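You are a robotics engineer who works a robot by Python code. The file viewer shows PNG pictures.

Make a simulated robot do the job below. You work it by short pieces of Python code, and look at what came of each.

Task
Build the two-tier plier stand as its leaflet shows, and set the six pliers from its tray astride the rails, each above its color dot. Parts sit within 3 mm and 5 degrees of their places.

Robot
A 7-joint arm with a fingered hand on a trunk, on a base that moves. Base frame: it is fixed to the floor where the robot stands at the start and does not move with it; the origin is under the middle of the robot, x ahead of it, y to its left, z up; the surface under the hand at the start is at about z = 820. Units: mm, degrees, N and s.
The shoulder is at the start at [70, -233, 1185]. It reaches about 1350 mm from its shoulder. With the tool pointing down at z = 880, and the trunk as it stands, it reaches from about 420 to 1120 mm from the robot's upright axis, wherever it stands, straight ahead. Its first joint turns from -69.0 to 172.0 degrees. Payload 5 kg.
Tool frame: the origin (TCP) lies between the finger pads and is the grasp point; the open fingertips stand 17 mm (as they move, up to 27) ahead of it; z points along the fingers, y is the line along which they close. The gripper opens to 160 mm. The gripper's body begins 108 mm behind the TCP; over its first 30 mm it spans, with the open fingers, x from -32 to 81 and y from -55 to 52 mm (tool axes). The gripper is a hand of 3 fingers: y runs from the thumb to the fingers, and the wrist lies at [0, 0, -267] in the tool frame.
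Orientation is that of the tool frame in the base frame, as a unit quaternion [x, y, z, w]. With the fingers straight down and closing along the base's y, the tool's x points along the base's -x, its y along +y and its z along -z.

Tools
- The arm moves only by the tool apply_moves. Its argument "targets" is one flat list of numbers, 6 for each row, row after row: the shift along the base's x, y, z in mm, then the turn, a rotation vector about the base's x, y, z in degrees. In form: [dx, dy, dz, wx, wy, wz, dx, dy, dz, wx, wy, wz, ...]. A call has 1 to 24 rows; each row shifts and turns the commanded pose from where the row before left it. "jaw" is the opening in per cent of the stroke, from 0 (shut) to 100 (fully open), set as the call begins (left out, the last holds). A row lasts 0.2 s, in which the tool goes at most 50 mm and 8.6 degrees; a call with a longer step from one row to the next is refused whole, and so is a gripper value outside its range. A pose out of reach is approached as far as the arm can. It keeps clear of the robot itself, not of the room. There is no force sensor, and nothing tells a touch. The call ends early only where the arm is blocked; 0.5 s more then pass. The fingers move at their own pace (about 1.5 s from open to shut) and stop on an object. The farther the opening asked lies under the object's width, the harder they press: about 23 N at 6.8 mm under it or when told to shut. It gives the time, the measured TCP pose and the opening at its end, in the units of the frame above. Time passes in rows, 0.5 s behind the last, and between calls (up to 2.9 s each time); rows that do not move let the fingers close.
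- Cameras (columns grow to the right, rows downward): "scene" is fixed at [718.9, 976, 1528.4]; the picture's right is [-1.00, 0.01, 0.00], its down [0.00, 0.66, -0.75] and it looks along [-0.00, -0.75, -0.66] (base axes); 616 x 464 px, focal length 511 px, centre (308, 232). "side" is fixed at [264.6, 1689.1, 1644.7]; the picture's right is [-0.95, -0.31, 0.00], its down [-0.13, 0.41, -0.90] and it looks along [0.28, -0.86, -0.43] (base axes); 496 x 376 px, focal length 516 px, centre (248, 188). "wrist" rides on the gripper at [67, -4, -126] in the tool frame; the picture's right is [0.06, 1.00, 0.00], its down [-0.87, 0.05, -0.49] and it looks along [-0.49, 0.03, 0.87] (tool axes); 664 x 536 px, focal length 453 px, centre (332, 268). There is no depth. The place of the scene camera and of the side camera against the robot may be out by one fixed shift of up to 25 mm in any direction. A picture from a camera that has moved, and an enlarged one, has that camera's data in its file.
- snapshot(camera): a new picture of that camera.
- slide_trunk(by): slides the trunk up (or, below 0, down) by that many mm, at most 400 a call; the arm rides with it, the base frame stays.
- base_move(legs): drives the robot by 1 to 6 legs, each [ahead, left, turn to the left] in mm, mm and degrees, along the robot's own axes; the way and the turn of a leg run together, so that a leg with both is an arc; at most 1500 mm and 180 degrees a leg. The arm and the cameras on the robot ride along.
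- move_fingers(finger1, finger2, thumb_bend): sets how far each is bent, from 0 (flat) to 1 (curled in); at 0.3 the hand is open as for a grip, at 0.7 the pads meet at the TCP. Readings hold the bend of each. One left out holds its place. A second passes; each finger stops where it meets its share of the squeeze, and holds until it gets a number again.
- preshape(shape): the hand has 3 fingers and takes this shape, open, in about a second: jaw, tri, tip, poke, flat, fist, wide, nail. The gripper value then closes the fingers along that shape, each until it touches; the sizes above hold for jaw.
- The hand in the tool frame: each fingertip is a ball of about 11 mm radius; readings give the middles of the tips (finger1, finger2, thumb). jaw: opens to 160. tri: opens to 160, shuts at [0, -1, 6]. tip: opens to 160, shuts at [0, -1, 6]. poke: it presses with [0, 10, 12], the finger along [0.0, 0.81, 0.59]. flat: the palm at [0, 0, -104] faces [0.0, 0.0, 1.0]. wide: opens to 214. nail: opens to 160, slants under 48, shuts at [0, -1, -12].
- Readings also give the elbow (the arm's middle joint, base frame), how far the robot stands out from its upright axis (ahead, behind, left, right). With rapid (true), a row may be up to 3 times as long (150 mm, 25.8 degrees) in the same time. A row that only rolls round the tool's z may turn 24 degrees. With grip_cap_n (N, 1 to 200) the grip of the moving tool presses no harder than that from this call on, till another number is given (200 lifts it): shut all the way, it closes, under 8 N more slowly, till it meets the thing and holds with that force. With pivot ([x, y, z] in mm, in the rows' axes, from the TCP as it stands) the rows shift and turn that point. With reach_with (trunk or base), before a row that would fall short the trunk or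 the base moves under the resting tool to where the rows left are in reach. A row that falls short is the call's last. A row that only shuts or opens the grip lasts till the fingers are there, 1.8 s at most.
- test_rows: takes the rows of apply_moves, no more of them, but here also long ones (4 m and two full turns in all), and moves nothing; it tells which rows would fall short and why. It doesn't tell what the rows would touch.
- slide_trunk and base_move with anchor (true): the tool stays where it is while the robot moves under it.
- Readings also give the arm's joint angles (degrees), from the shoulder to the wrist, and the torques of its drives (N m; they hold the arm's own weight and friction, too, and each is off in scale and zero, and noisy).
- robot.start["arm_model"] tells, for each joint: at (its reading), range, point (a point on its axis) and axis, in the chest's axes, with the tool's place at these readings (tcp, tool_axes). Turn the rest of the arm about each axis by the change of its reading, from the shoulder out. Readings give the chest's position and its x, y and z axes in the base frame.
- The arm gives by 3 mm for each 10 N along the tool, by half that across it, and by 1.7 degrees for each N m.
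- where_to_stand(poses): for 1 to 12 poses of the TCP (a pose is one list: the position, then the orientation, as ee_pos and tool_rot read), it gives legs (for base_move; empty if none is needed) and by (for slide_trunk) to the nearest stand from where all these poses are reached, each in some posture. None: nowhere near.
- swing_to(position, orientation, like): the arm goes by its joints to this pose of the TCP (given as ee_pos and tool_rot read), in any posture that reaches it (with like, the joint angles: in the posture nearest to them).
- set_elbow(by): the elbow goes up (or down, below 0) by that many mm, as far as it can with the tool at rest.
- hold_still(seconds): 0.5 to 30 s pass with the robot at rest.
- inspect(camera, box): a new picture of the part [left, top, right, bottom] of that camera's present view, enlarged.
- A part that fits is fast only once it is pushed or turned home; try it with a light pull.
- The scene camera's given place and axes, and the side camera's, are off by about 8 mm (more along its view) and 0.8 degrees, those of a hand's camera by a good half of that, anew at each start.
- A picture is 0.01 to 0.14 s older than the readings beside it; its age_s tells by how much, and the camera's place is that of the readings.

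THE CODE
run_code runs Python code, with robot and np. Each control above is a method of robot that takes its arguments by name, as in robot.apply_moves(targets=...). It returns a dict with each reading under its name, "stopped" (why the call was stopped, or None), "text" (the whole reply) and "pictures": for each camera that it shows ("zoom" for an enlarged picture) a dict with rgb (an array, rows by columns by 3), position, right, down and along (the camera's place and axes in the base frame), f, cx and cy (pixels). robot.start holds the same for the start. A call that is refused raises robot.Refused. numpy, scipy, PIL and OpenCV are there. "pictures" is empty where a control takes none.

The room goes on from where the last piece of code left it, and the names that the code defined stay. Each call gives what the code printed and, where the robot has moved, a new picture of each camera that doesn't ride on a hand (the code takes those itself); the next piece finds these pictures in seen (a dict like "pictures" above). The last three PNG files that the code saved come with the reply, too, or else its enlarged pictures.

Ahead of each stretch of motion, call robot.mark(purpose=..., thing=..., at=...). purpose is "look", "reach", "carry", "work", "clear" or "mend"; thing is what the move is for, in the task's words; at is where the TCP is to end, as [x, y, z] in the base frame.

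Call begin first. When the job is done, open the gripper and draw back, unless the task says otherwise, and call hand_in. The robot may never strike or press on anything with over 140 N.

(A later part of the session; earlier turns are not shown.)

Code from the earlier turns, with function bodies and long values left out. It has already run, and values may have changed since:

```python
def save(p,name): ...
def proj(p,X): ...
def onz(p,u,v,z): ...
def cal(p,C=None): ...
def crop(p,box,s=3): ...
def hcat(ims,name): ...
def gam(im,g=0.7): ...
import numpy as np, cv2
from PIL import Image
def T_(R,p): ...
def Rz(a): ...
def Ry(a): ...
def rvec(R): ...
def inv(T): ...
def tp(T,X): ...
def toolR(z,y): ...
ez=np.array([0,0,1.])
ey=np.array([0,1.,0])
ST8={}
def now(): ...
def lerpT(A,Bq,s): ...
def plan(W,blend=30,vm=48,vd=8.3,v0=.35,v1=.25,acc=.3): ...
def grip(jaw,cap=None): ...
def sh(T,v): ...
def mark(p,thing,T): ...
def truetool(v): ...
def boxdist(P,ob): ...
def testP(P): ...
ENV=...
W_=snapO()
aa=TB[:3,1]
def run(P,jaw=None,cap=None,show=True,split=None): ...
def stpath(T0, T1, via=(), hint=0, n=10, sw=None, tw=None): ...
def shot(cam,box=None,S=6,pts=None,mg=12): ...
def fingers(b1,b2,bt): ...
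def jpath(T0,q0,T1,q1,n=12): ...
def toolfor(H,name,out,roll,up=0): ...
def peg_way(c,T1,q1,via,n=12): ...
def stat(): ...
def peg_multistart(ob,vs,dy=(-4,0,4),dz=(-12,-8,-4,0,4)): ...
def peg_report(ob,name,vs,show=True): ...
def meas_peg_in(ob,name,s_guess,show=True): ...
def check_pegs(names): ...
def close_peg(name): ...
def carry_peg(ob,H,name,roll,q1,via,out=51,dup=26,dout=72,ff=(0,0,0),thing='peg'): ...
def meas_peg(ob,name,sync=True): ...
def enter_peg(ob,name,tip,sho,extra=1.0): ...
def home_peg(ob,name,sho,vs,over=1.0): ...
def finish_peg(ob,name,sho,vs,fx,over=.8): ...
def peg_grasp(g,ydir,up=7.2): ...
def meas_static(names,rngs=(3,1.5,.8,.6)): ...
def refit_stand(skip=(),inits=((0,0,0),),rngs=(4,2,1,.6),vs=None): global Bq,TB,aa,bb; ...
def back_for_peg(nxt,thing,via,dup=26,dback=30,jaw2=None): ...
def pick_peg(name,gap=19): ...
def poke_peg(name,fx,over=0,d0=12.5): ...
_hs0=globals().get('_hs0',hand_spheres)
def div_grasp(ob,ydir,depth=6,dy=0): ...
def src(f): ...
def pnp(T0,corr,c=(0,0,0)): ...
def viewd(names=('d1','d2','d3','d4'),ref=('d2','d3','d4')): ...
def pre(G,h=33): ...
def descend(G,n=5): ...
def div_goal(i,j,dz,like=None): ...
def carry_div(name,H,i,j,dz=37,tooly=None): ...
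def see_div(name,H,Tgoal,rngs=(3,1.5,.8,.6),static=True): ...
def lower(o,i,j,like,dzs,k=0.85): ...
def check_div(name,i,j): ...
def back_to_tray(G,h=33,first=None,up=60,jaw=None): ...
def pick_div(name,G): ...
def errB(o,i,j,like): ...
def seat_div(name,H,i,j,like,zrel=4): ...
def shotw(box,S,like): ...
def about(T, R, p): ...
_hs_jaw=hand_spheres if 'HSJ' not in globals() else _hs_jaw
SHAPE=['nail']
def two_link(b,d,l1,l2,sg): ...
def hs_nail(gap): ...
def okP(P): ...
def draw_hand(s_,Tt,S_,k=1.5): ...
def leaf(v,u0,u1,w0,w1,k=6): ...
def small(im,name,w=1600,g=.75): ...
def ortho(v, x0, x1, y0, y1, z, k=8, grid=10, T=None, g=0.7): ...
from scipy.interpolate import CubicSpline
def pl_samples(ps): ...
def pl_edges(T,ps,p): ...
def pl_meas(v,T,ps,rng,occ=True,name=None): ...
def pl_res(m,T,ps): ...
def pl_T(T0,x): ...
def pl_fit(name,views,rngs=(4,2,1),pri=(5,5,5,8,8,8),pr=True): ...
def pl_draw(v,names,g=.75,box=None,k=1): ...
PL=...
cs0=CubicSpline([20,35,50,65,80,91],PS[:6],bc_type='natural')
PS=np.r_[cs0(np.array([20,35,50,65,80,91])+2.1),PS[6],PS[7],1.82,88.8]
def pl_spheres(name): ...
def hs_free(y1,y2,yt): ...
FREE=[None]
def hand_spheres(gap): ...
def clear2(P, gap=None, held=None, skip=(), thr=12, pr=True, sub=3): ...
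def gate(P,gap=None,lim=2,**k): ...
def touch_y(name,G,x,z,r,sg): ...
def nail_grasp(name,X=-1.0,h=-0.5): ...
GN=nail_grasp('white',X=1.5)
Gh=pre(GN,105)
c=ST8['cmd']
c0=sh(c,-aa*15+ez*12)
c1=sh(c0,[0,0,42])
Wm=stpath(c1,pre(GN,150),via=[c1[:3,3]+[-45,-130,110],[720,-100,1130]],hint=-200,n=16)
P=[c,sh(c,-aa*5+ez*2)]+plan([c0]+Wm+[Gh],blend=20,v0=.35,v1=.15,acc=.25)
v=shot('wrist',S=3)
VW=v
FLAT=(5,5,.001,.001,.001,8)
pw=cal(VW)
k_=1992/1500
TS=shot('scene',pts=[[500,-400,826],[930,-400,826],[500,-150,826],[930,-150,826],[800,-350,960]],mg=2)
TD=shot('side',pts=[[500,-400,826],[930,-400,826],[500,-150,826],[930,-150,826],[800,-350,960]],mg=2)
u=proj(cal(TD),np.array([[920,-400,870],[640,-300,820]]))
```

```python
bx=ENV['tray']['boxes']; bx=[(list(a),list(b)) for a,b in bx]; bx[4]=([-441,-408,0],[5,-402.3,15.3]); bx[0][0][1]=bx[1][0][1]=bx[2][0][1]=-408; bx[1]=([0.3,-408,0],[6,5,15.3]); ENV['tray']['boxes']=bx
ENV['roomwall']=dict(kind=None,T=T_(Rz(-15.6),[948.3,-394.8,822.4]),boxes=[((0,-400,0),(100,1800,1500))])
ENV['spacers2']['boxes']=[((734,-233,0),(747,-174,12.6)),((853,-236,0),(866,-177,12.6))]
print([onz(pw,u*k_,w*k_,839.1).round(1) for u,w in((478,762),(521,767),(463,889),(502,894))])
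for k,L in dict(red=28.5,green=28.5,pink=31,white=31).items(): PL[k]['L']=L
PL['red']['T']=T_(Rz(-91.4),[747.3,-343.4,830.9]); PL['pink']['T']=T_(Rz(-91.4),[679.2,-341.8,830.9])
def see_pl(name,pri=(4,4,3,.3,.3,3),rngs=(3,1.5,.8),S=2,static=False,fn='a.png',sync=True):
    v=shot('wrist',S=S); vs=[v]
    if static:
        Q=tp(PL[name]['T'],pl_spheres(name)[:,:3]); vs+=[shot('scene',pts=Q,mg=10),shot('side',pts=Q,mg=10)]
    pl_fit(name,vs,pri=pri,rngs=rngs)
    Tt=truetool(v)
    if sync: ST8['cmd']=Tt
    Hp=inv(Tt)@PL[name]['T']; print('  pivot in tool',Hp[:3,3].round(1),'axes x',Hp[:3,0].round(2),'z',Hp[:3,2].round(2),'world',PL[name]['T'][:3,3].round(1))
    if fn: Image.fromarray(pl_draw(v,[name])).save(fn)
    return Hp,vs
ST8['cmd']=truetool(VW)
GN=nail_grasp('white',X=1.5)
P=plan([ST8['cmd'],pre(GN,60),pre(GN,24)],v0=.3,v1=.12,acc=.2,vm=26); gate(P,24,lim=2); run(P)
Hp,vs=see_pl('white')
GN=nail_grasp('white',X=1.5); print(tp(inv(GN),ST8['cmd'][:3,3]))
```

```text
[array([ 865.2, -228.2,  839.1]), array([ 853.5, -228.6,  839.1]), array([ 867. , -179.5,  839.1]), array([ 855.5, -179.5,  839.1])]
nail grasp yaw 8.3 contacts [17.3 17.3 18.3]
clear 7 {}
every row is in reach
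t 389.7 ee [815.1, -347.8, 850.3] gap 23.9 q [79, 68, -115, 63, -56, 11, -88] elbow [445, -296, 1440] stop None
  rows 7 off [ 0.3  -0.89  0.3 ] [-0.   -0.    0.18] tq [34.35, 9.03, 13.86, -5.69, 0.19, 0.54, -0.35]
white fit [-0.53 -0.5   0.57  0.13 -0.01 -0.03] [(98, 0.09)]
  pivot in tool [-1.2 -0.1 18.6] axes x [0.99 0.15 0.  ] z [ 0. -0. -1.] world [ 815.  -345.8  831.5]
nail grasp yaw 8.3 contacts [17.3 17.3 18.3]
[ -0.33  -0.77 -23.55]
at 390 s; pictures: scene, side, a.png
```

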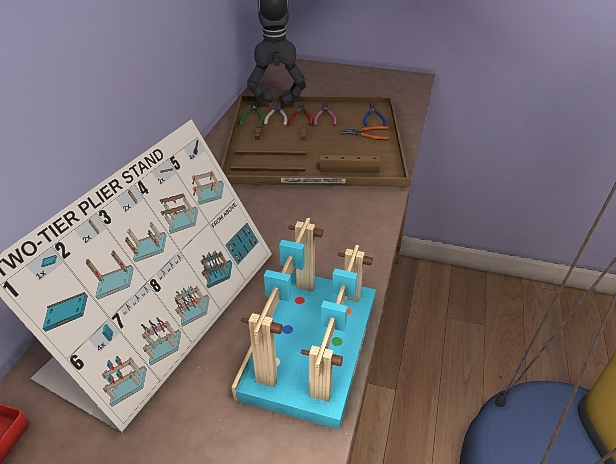

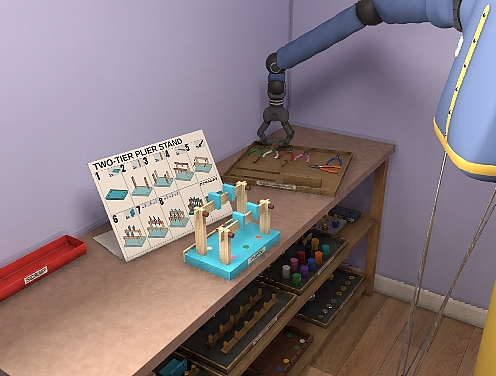

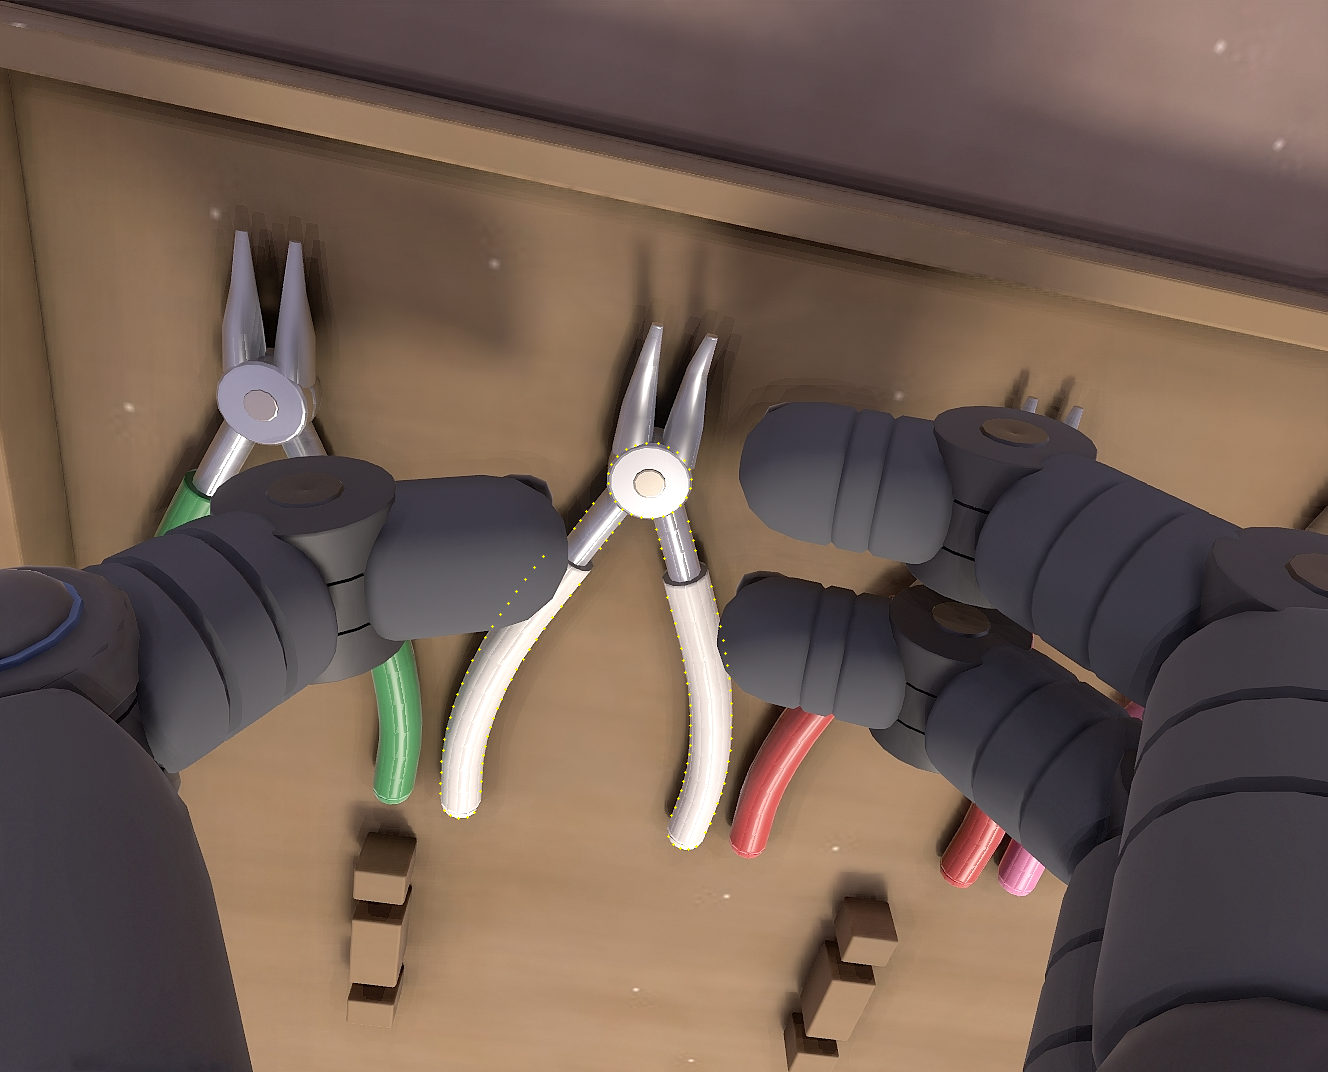

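```python
P=descend(GN,4); run(P); print(ST8['r']['fingertips'])
grip(0,cap=4); print(ST8['r']['joint torques'])
Hp,vs=see_pl('white',sync=False,pri=(3,3,3,3,3,3))
u=shot('wrist',[230,170,430,370],S=5); small(u['rgb'],'b.png',g=.65)
```

```text
t 390.9 ee [814.4, -347.3, 825.5] gap 23.9 q [76, 67, -115, 61, -54, 12, -88] elbow [452, -291, 1427] stop None
  rows 4 off [ 0.12  0.1  -1.07] [-0.14  0.17  0.28] tq [34.97, 10.41, 12.49, -3.96, 0.23, 0.36, -0.31]
[[15.1, 22.9, -11.5], [-14.4, 22.6, -11.7], [0.4, -24.1, -13.4]]
t 392.0 ee [814.7, -347.2, 825.8] gap 13.0 q [76, 67, -115, 61, -54, 12, -88] elbow [451, -291, 1426] stop None
  tips [[14.8, 16.4, -10.8], [-14.7, 16.4, -12.2], [0.3, -19.2, -13.9]] [0.72, 0.72, 0.57]
[35.67, 9.21, 12.25, -5.75, 0.05, 0.36, -0.3]
white fit [ 2.01 -0.37 -0.63  0.09  0.    0.57] [(98, 0.1)]
  pivot in tool [-1.1 -2.8 -4.4] axes x [0.99 0.14 0.  ] z [ 0. -0. -1.] world [ 817.  -346.2  830.8]
at 392 s; pictures: scene, side, a.png, b.png
```

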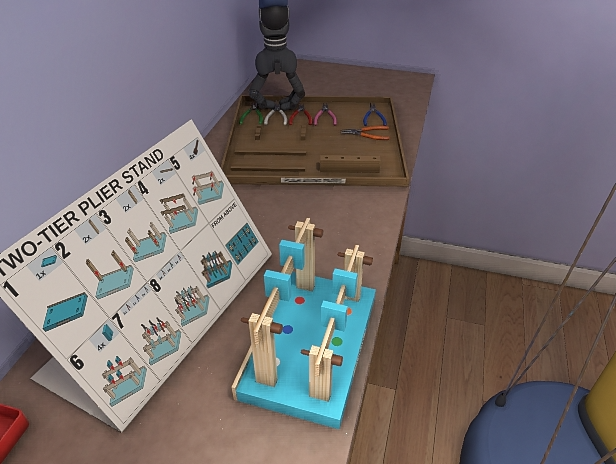

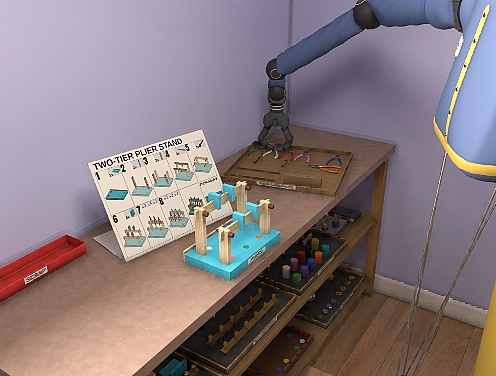

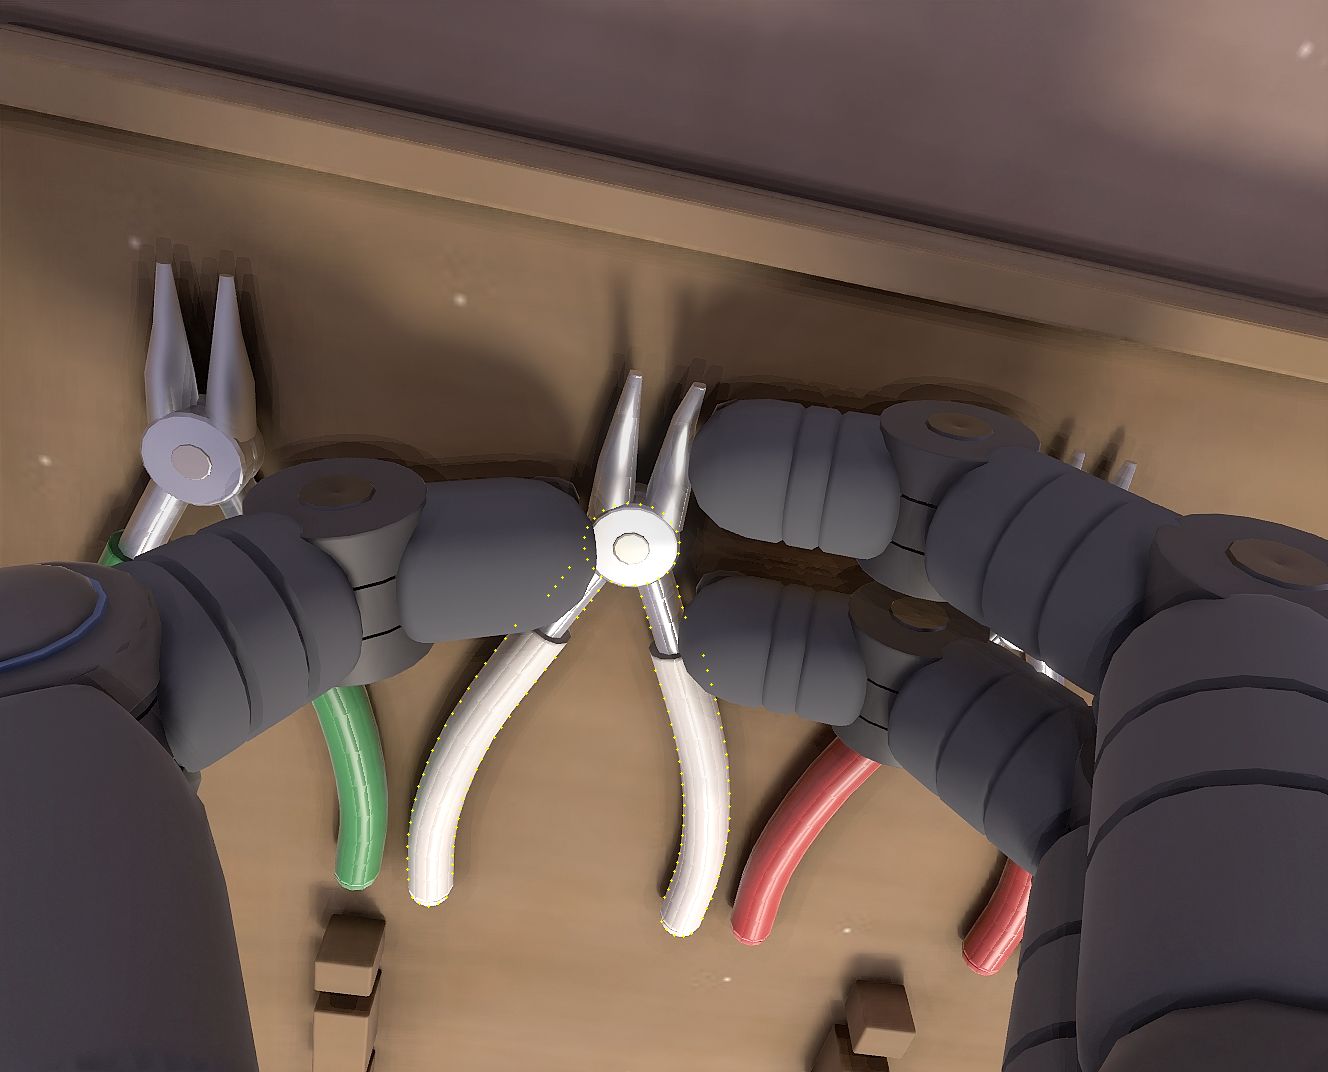

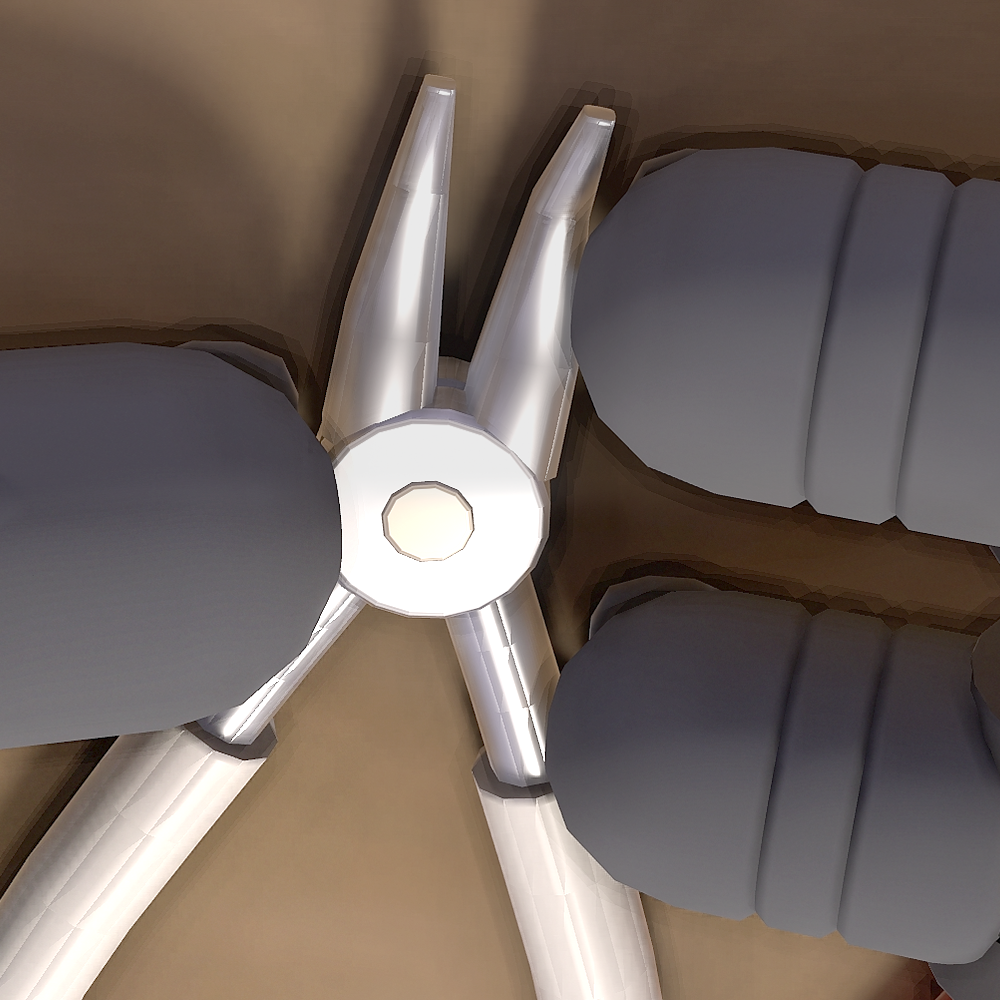

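```python
def pitched(T,th,dx=0,dy=0):  # head raised by th about the handle ends, slid dx toward the head
    e=np.array([-PS[9],0,0]); R=Ry(-th); return T@T_(np.eye(3),[dx,dy,0])@T_(R,e-R@e)
name='white'; Tf=PL[name]['T'].copy(); Tf[:3,:3]=Rz(rvec(Tf[:3,:3])[2]); A=inv(Tf)@ST8['cmd']
mark('carry','white pliers',pitched(Tf,8.3,33)@A)
P=[ST8['cmd']]+[pitched(Tf,th,dx)@A for th,dx in((2.5,0),(7,2),(11,6))]; okP(P); run(P); print(ST8['r']['fingertips'])
PL[name]['T']=pitched(Tf,11,6)
Hp,vs=see_pl(name,sync=False,pri=(4,4,4,5,5,3),static=True)
hcat([pl_draw(vs[1],[name],box=[0,0,2000,2000],k=2),pl_draw(vs[2],[name],box=[0,0,2000,2000],k=2)],'b.png')
```

```text
every row is in reach
t 393.1 ee [813.8, -351.7, 845.0] gap 10.8 q [80, 67, -116, 67, -58, -2, -84] elbow [455, -286, 1440] stop None
  rows 3 off [-0.4   0.86  1.18] [-0.14  0.44  0.36] tq [34.17, 6.14, 10.71, -4.97, -0.31, 0.02, -0.36]
[[15.1, 14.7, -12.1], [-14.6, 14.7, -11.5], [-0.5, -18.5, -13.8]]
white fit [-0.42  2.13 -4.14  2.05  0.65 -1.79] [(97, 0.16), (114, 0.35), (114, 0.24)]
  pivot in tool [-3.5 -2.7 -0.7] axes x [0.99 0.16 0.03] z [ 0.04 -0.01 -1.  ] world [ 816.5 -348.4  843.6]
at 393 s; pictures: scene, side, a.png, b.png
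```

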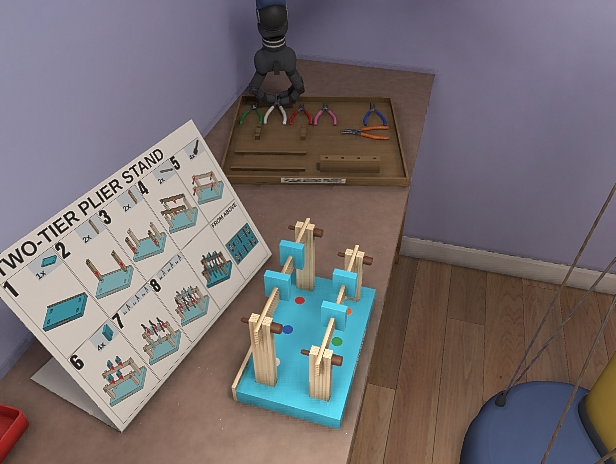

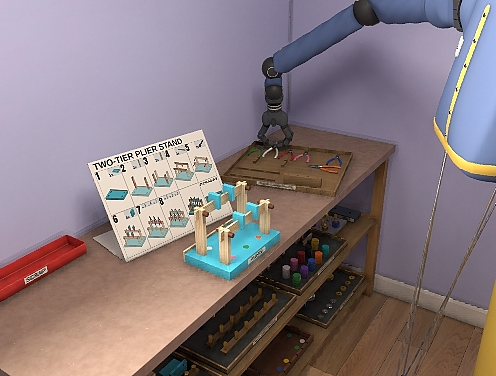

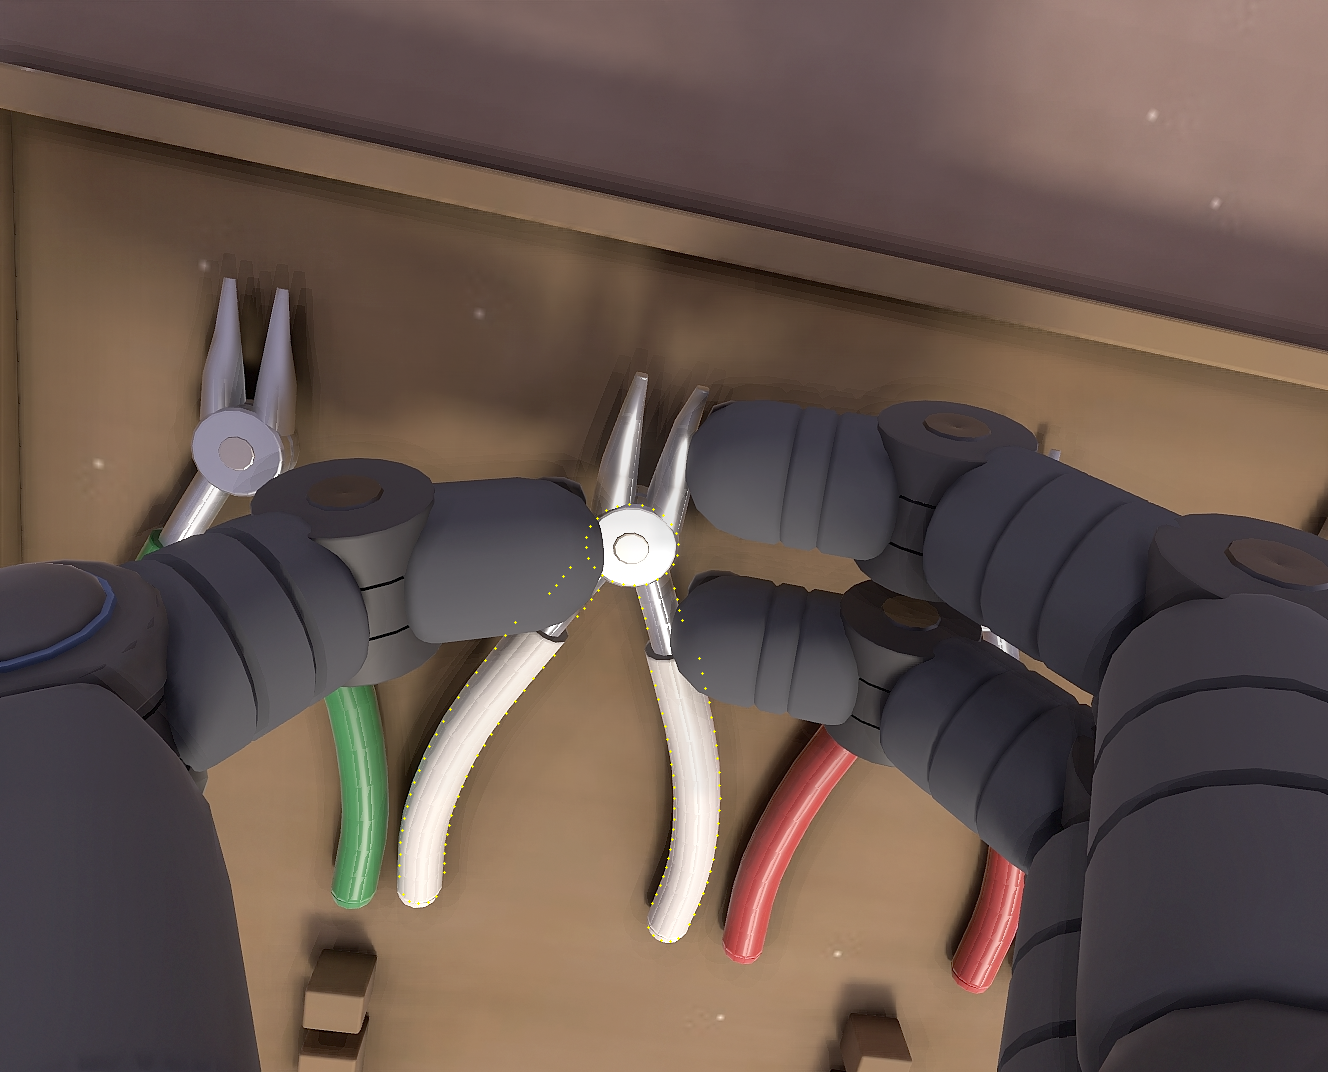

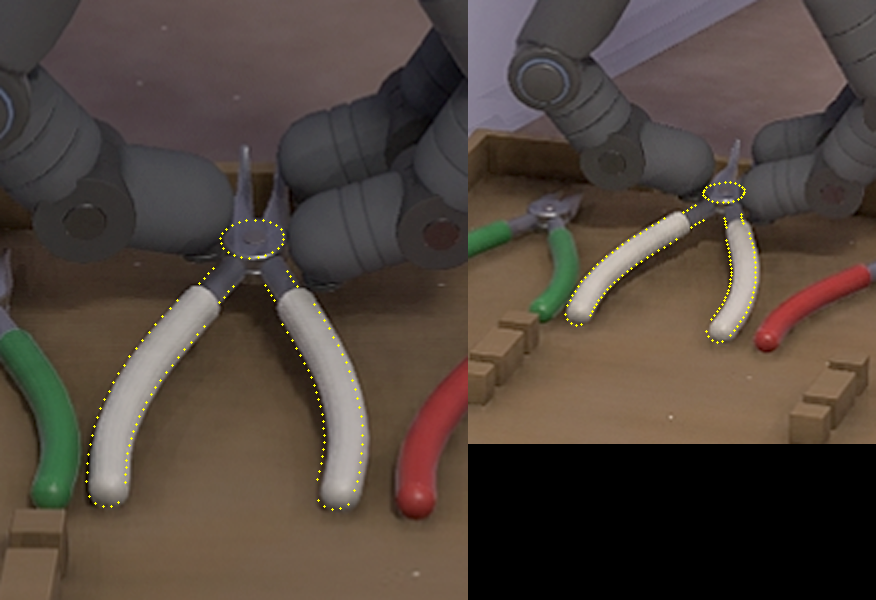

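```python
Hp,vs=see_pl(name,sync=False,pri=(4,4,4,5,5,3),fn=None)
def wall_y(x): return -396+(921.3-x)*(6.8/264.7)
def prop_pose(name,Tf,X=15,under=2.5,clr=1.2,dy=0):
    th=np.degrees(np.arcsin((15.3+under+clr-4.4)/(PS[9]+X))); T0=pitched(Tf,th,0,dy); p=tp(T0,[X,0,-under])
    dx=(p[1]-wall_y(p[0]))/-Tf[1,0]; return th,dx
Tn=PL[name]['T'].copy(); A=inv(Tn)@ST8['cmd']
e=tp(Tn,[-PS[9],0,0]); yaw=np.degrees(np.arctan2(Tn[1,0],Tn[0,0])); th0=np.degrees(np.arcsin(Tn[2,0])); print('ends',e,'pitch',th0,'yaw',yaw)
Tf=T_(Rz(yaw),[0,0,0]); Tf[:3,3]=np.array([e[0],e[1],830.9])+Tf[:3,0]*PS[9]
th,dx=prop_pose(name,Tf,clr=1.0); print(th,dx)
A=inv(pitched(Tf,th0))@ST8['cmd']
P=[ST8['cmd']]+[pitched(Tf,t,d)@A for t,d in((11,dx*.25),(11,dx*.65),(10,dx*.92),(th,dx))]
PL[name]['T']=pitched(Tf,th,dx); print(clear2(P[1:],10,skip=(name,),pr=False)); okP(P); run(P); print(ST8['r']['fingertips'])
Hp,vs=see_pl(name,sync=False,pri=(4,4,4,5,5,3))
Q=tp(PL[name]['T'],pl_spheres(name)[:,:3]); s1=shot('scene',pts=Q,mg=14); s2=shot('side',pts=Q,mg=14)
hcat([cv2.resize(gam(s1['rgb']),None,fx=2,fy=2),cv2.resize(gam(s2['rgb']),None,fx=2,fy=2)],'b.png')
```

```text
white fit [ 0.3  -0.39  1.1  -0.05 -0.87  0.19] [(98, 0.1)]
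  pivot in tool [-2.9 -2.9 -1.7] axes x [0.99 0.16 0.03] z [ 0.03  0.   -1.  ] world [ 816.8 -348.8  844.7]
ends [ 820.58 -261.2   830.88] pitch 8.978895757746551 yaw -92.46374550529356
7.974266506966568 29.078280824543043
{'tray': (3.9, 3.0, [15, 16, -12])}
every row is in reach
t 394.4 ee [813.4, -380.6, 842.8] gap 9.9 q [80, 67, -118, 64, -56, 2, -86] elbow [454, -291, 1440] stop None
  rows 4 off [0.46 1.22 0.58] [-0.15  0.2   0.3 ] tq [31.69, 5.86, 11.32, -6.65, 0.02, -0.22, -0.33]
[[15.5, 14.1, -11.6], [-15.3, 14.0, -11.8], [-0.5, -18.5, -13.8]]
white fit [ 0.47  0.55 -0.52  0.97 -2.74  1.27] [(97, 0.1)]
  pivot in tool [-3.7 -3.1 -0.8] axes x [0.99 0.15 0.05] z [ 0.04  0.05 -1.  ] world [ 816.  -377.6  842.7]
at 394 s; pictures: scene, side, a.png, b.png
```

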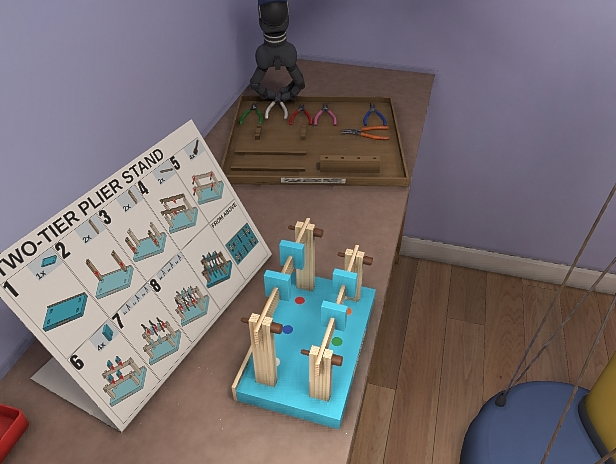

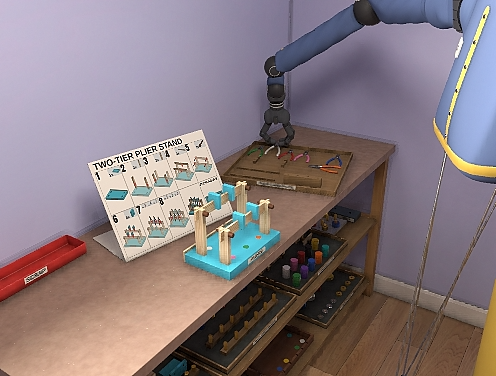

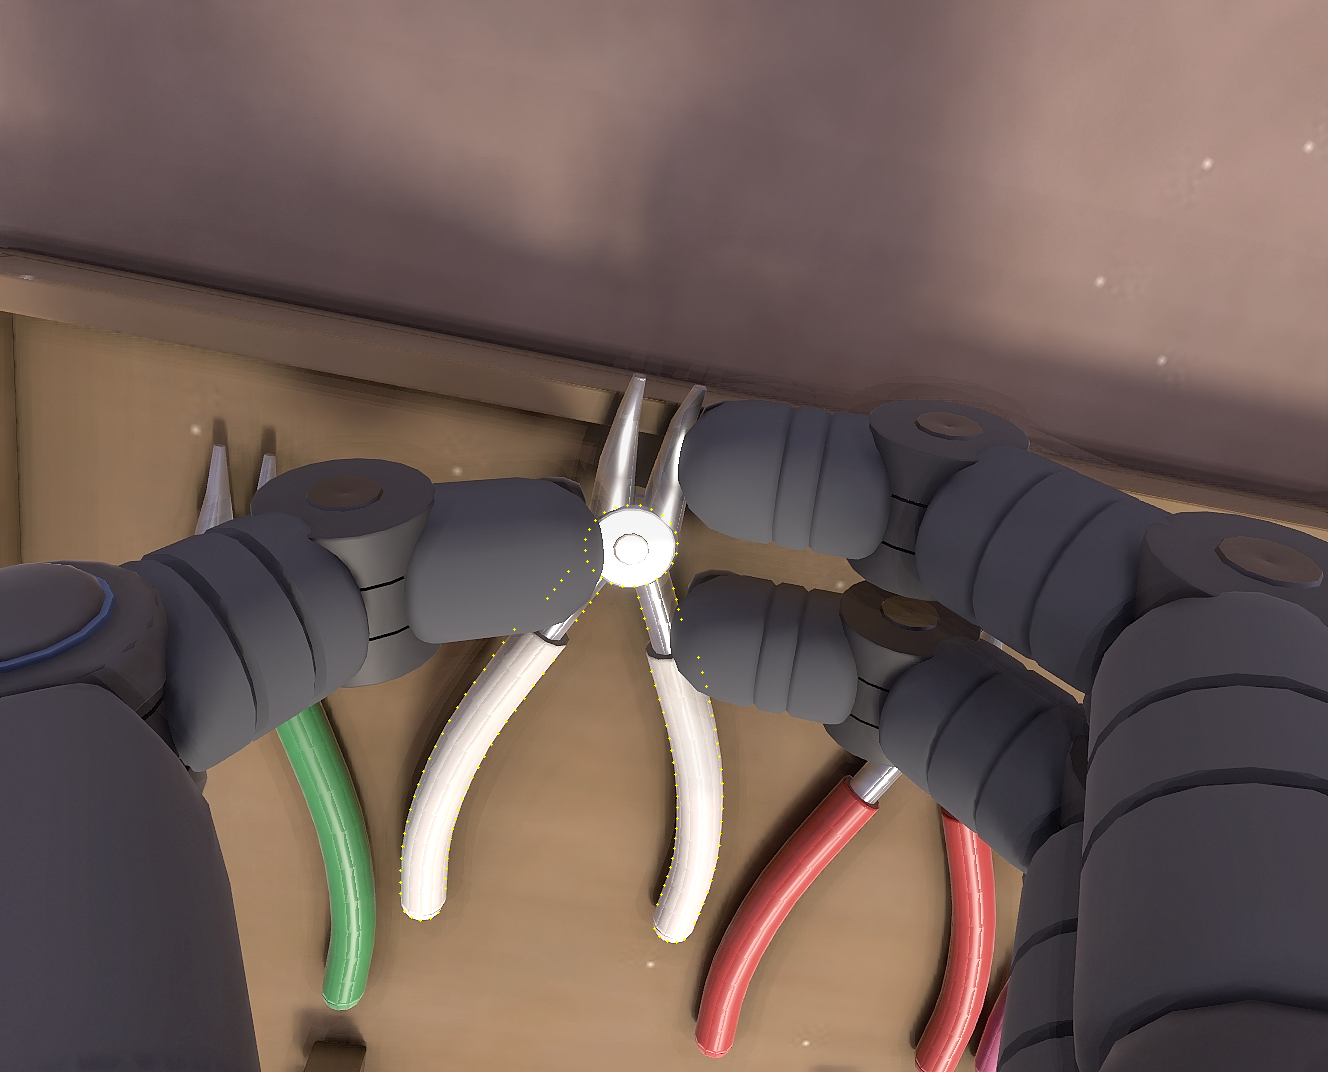

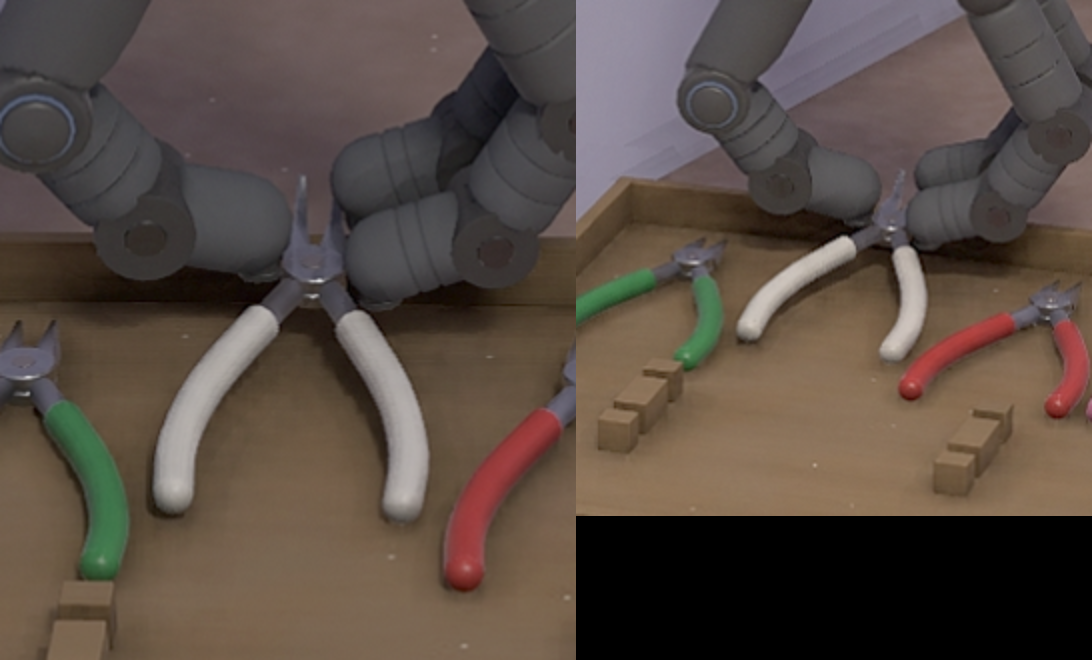

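```python
def yawof(T): return np.degrees(np.arctan2(T[1,0],T[0,0]))
SK_=25.0
def pinch_grasp(name,X=-1.5,dz=0.0):
    T=PL[name]['T']; R=Rz(yawof(T)+SK_)@toolR(-ez,-ey)
    m=np.array([-7.5-.2,-.5+.45,5.5])  # middle between the two contact points, in the tool
    return T_(R,tp(T,[X,0,dz])-R@m)
c=ST8['cmd']; Gp=pinch_grasp(name)
up=T_(Rz(yawof(c))@toolR(-ez,-ey),[c[0,3],c[1,3]-1,867])
mark('reach','white pliers',Gp)
P=[c,sh(c,[0,0,.5]),lerpT(c,up,.25),lerpT(c,up,.7),up]; run(P,jaw=15)
fingers(0.44,0.645,0.645); SHAPE[0]='free'
def setfree(): t=ST8['r']['fingertips']; FREE[0]=(t[0][1],t[1][1],-t[2][1])
setfree()
Hp,vs=see_pl(name,pri=(4,4,4,5,5,3))
Gp=pinch_grasp(name); print(Gp.round(2))
c=ST8['cmd']; P=[c,T_(lerpT(c,Gp,.4)[:3,:3],[*lerpT(c,Gp,.4)[:2,3],c[2,3]-1]),T_(lerpT(c,Gp,.8)[:3,:3],[*lerpT(c,Gp,.8)[:2,3],c[2,3]-3]),pre(Gp,12),pre(Gp,7),pre(Gp,2.5),Gp]
clear2(P); testP(P);
```

```text
t 396.4 ee [814.0, -381.8, 868.0] gap 23.5 q [81, 69, -117, 60, -58, 13, -91] elbow [444, -299, 1447] stop None
  rows 4 off [1.06 1.02 1.  ] [-0.18  0.31  0.26] tq [32.35, 4.1, 12.13, -4.41, 0.14, 0.54, -0.42]
  tips [[15.4, 30.8, -7.7], [-14.2, 17.4, -8.2], [-0.4, -19.5, -9.3]] [0.63, 0.71, 0.61] None
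white fit [-0.55  0.59  0.7  -0.87  2.46  1.34] [(82, 0.09)]
  pivot in tool [-5.7 -2.8 23.7] axes x [ 0.98  0.12 -0.13] z [-0.13 -0.01 -0.99] world [ 815.5 -377.   843.4]
[[   0.42   -0.91    0.    818.69]
 [  -0.91   -0.42    0.   -382.47]
 [   0.      0.     -1.    848.7 ]
 [   0.      0.      0.      1.  ]]
clear 6 {'white': (0.5, 4.7, [-15, 17, 6]), 'tray': (-0.6, 6.0, [15, 31, 6]), 'table': (5.6, 6.0, [-6, -25, 20])}
every row is in reach
at 398 s; pictures: scene, side, a.png
```

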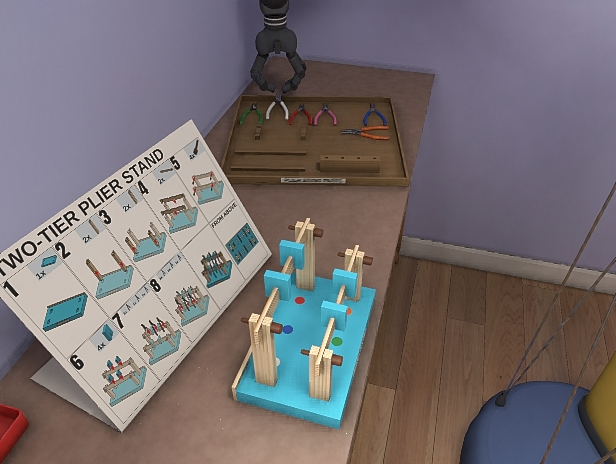

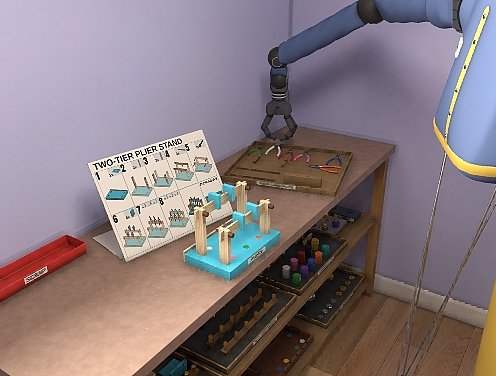

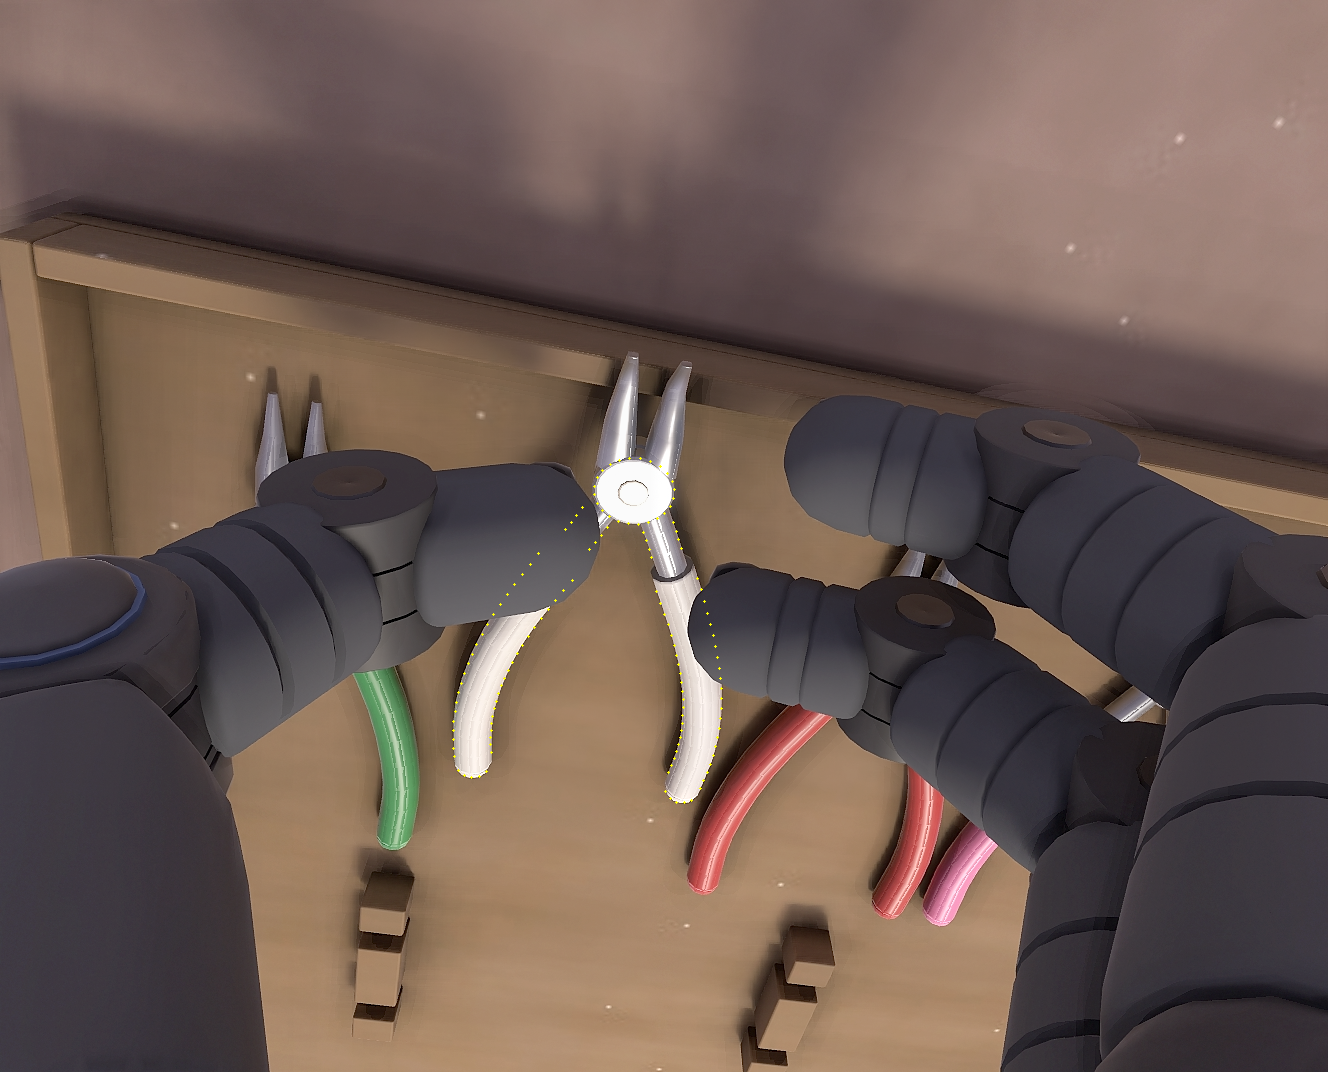

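```python
v=shot('wrist',S=2); save(v,'a.png')
print(ST8['r']['text'])
print(robot.test_rows(targets=[0.]*6)['text'])
```

```text
time: 397.7
ee_pos: [813.8, -381.9, 867.7]
tool_rot: [0.751, -0.66, 0.0, 0.003]
finger_gap: 37.4
shape: fingers
bend: [0.63, 0.71, 0.61]
fingertips: [[15.4, 30.8, -7.7], [-14.2, 17.4, -8.2], [-0.4, -19.5, -9.3]]
joint angles: [81.2, 68.7, -116.6, 59.9, -57.7, 13.2, -91.4]
joint torques: [34.11, 6.0, 13.62, -3.82, 0.0, 0.2, -0.23]
elbow: [443.5, -298.8, 1447.2]
trunk travel left (down, up): [-890.0, 50.0]
robot x, y, heading: [18.6, 381.4, 10.1]
stands out: [734.0, 280.0, 280.0, 980.0]
chest position: [24.9, 373.3, 1498.0]
chest axes: [[0.9849, 0.173, -0.0035], [-0.173, 0.9849, 0.0069], [0.0046, -0.0062, 1.0]]
every row is in reach
fingertips at the last pose, as now bent (base frame): [[784.0, -401.0, 875.0], [794.0, -369.0, 876.0], [832.0, -380.0, 876.0]]
at 398 s; pictures: scene, side, a.png
```

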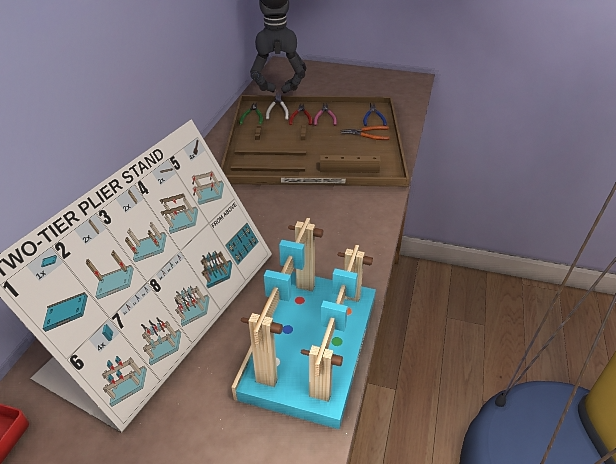

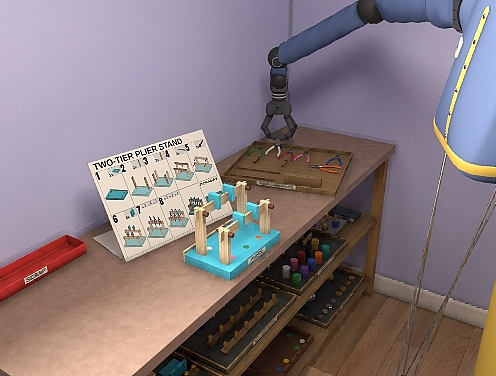

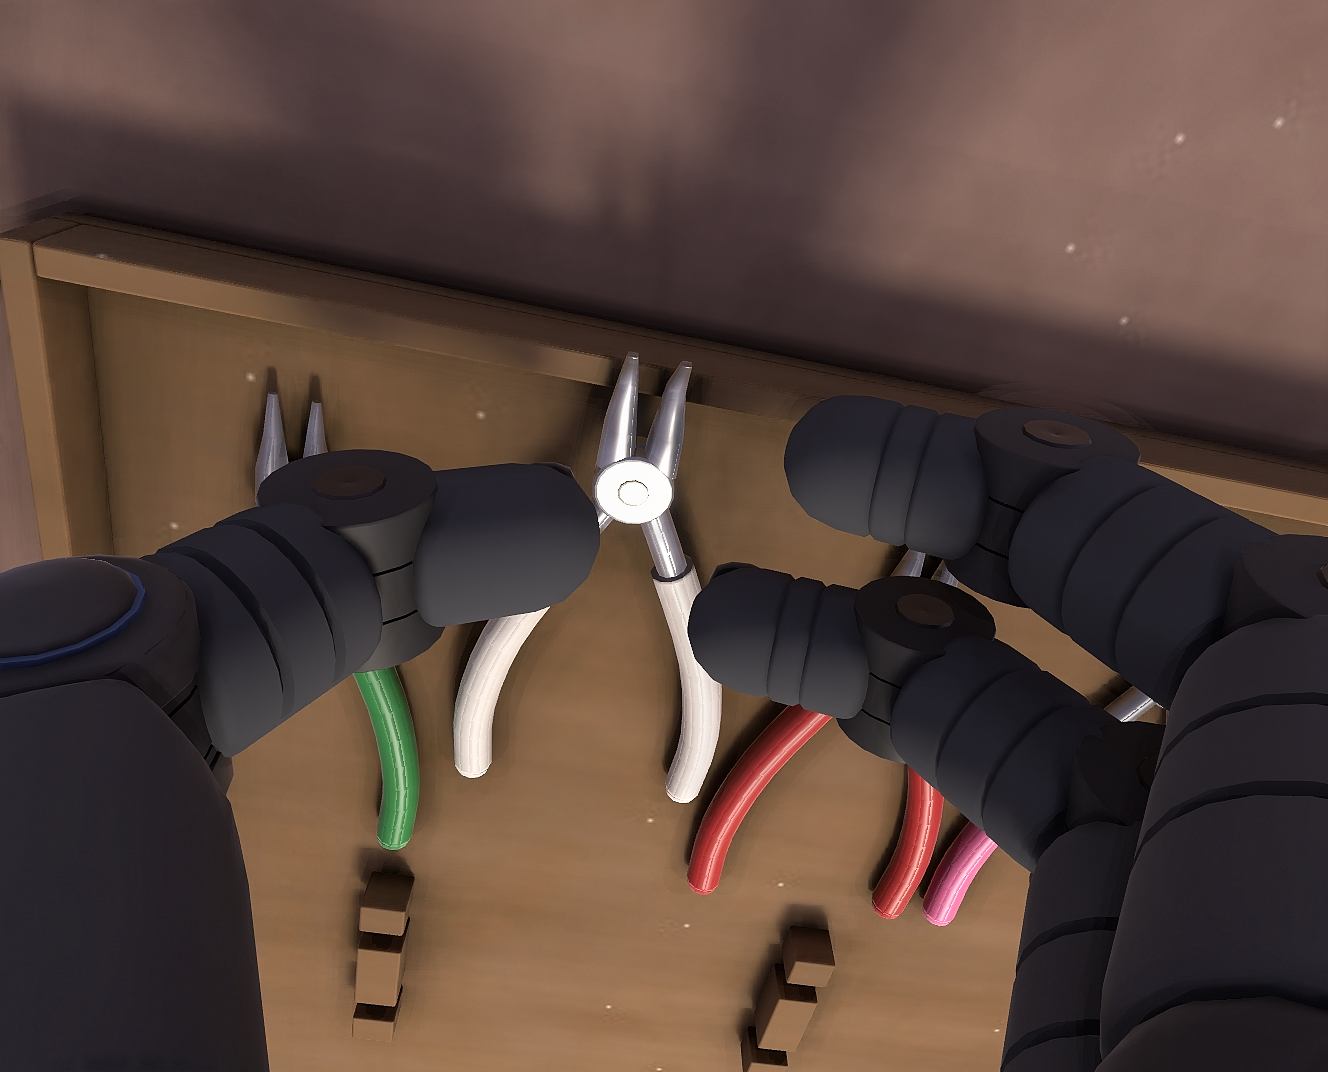

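```python
c=ST8['cmd']; Gu=T_(Gp[:3,:3],[*Gp[:2,3],869.5])
run([c,lerpT(c,Gu,.25),lerpT(c,Gu,.7),Gu],cap=20); print(ST8['r']['fingertips'],ST8['r']['shape'])
fingers(0.44,0.645,0.645); setfree()
Hp,vs=see_pl(name,pri=(4,4,4,5,5,3))
```

```text
t 398.8 ee [818.3, -381.6, 869.3] gap 47.1 q [83, 68, -120, 60, -57, 14, -108] elbow [447, -292, 1450] stop None
  rows 3 off [-0.39  0.87 -0.2 ] [-0.1   0.06  0.05] tq [33.3, 4.91, 12.16, -5.22, 0.09, 0.54, -0.23]
[[14.5, 47.4, 1.4], [-14.8, 14.5, 0.1], [0.2, -13.7, -6.0]] fingers
  tips [[14.8, 61.9, 7.0], [-14.7, 23.7, 6.7], [0.2, -23.9, 4.3]] [0.44, 0.64, 0.64] None
white fit [ 0.24 -0.27  0.3   0.08  0.16  0.31] [(68, 0.1)]
  pivot in tool [-5.7  0.7 25.4] axes x [ 0.9   0.41 -0.13] z [-0.12 -0.05 -0.99] world [ 815.7 -377.2  843.7]
at 400 s; pictures: scene, side, a.png
```

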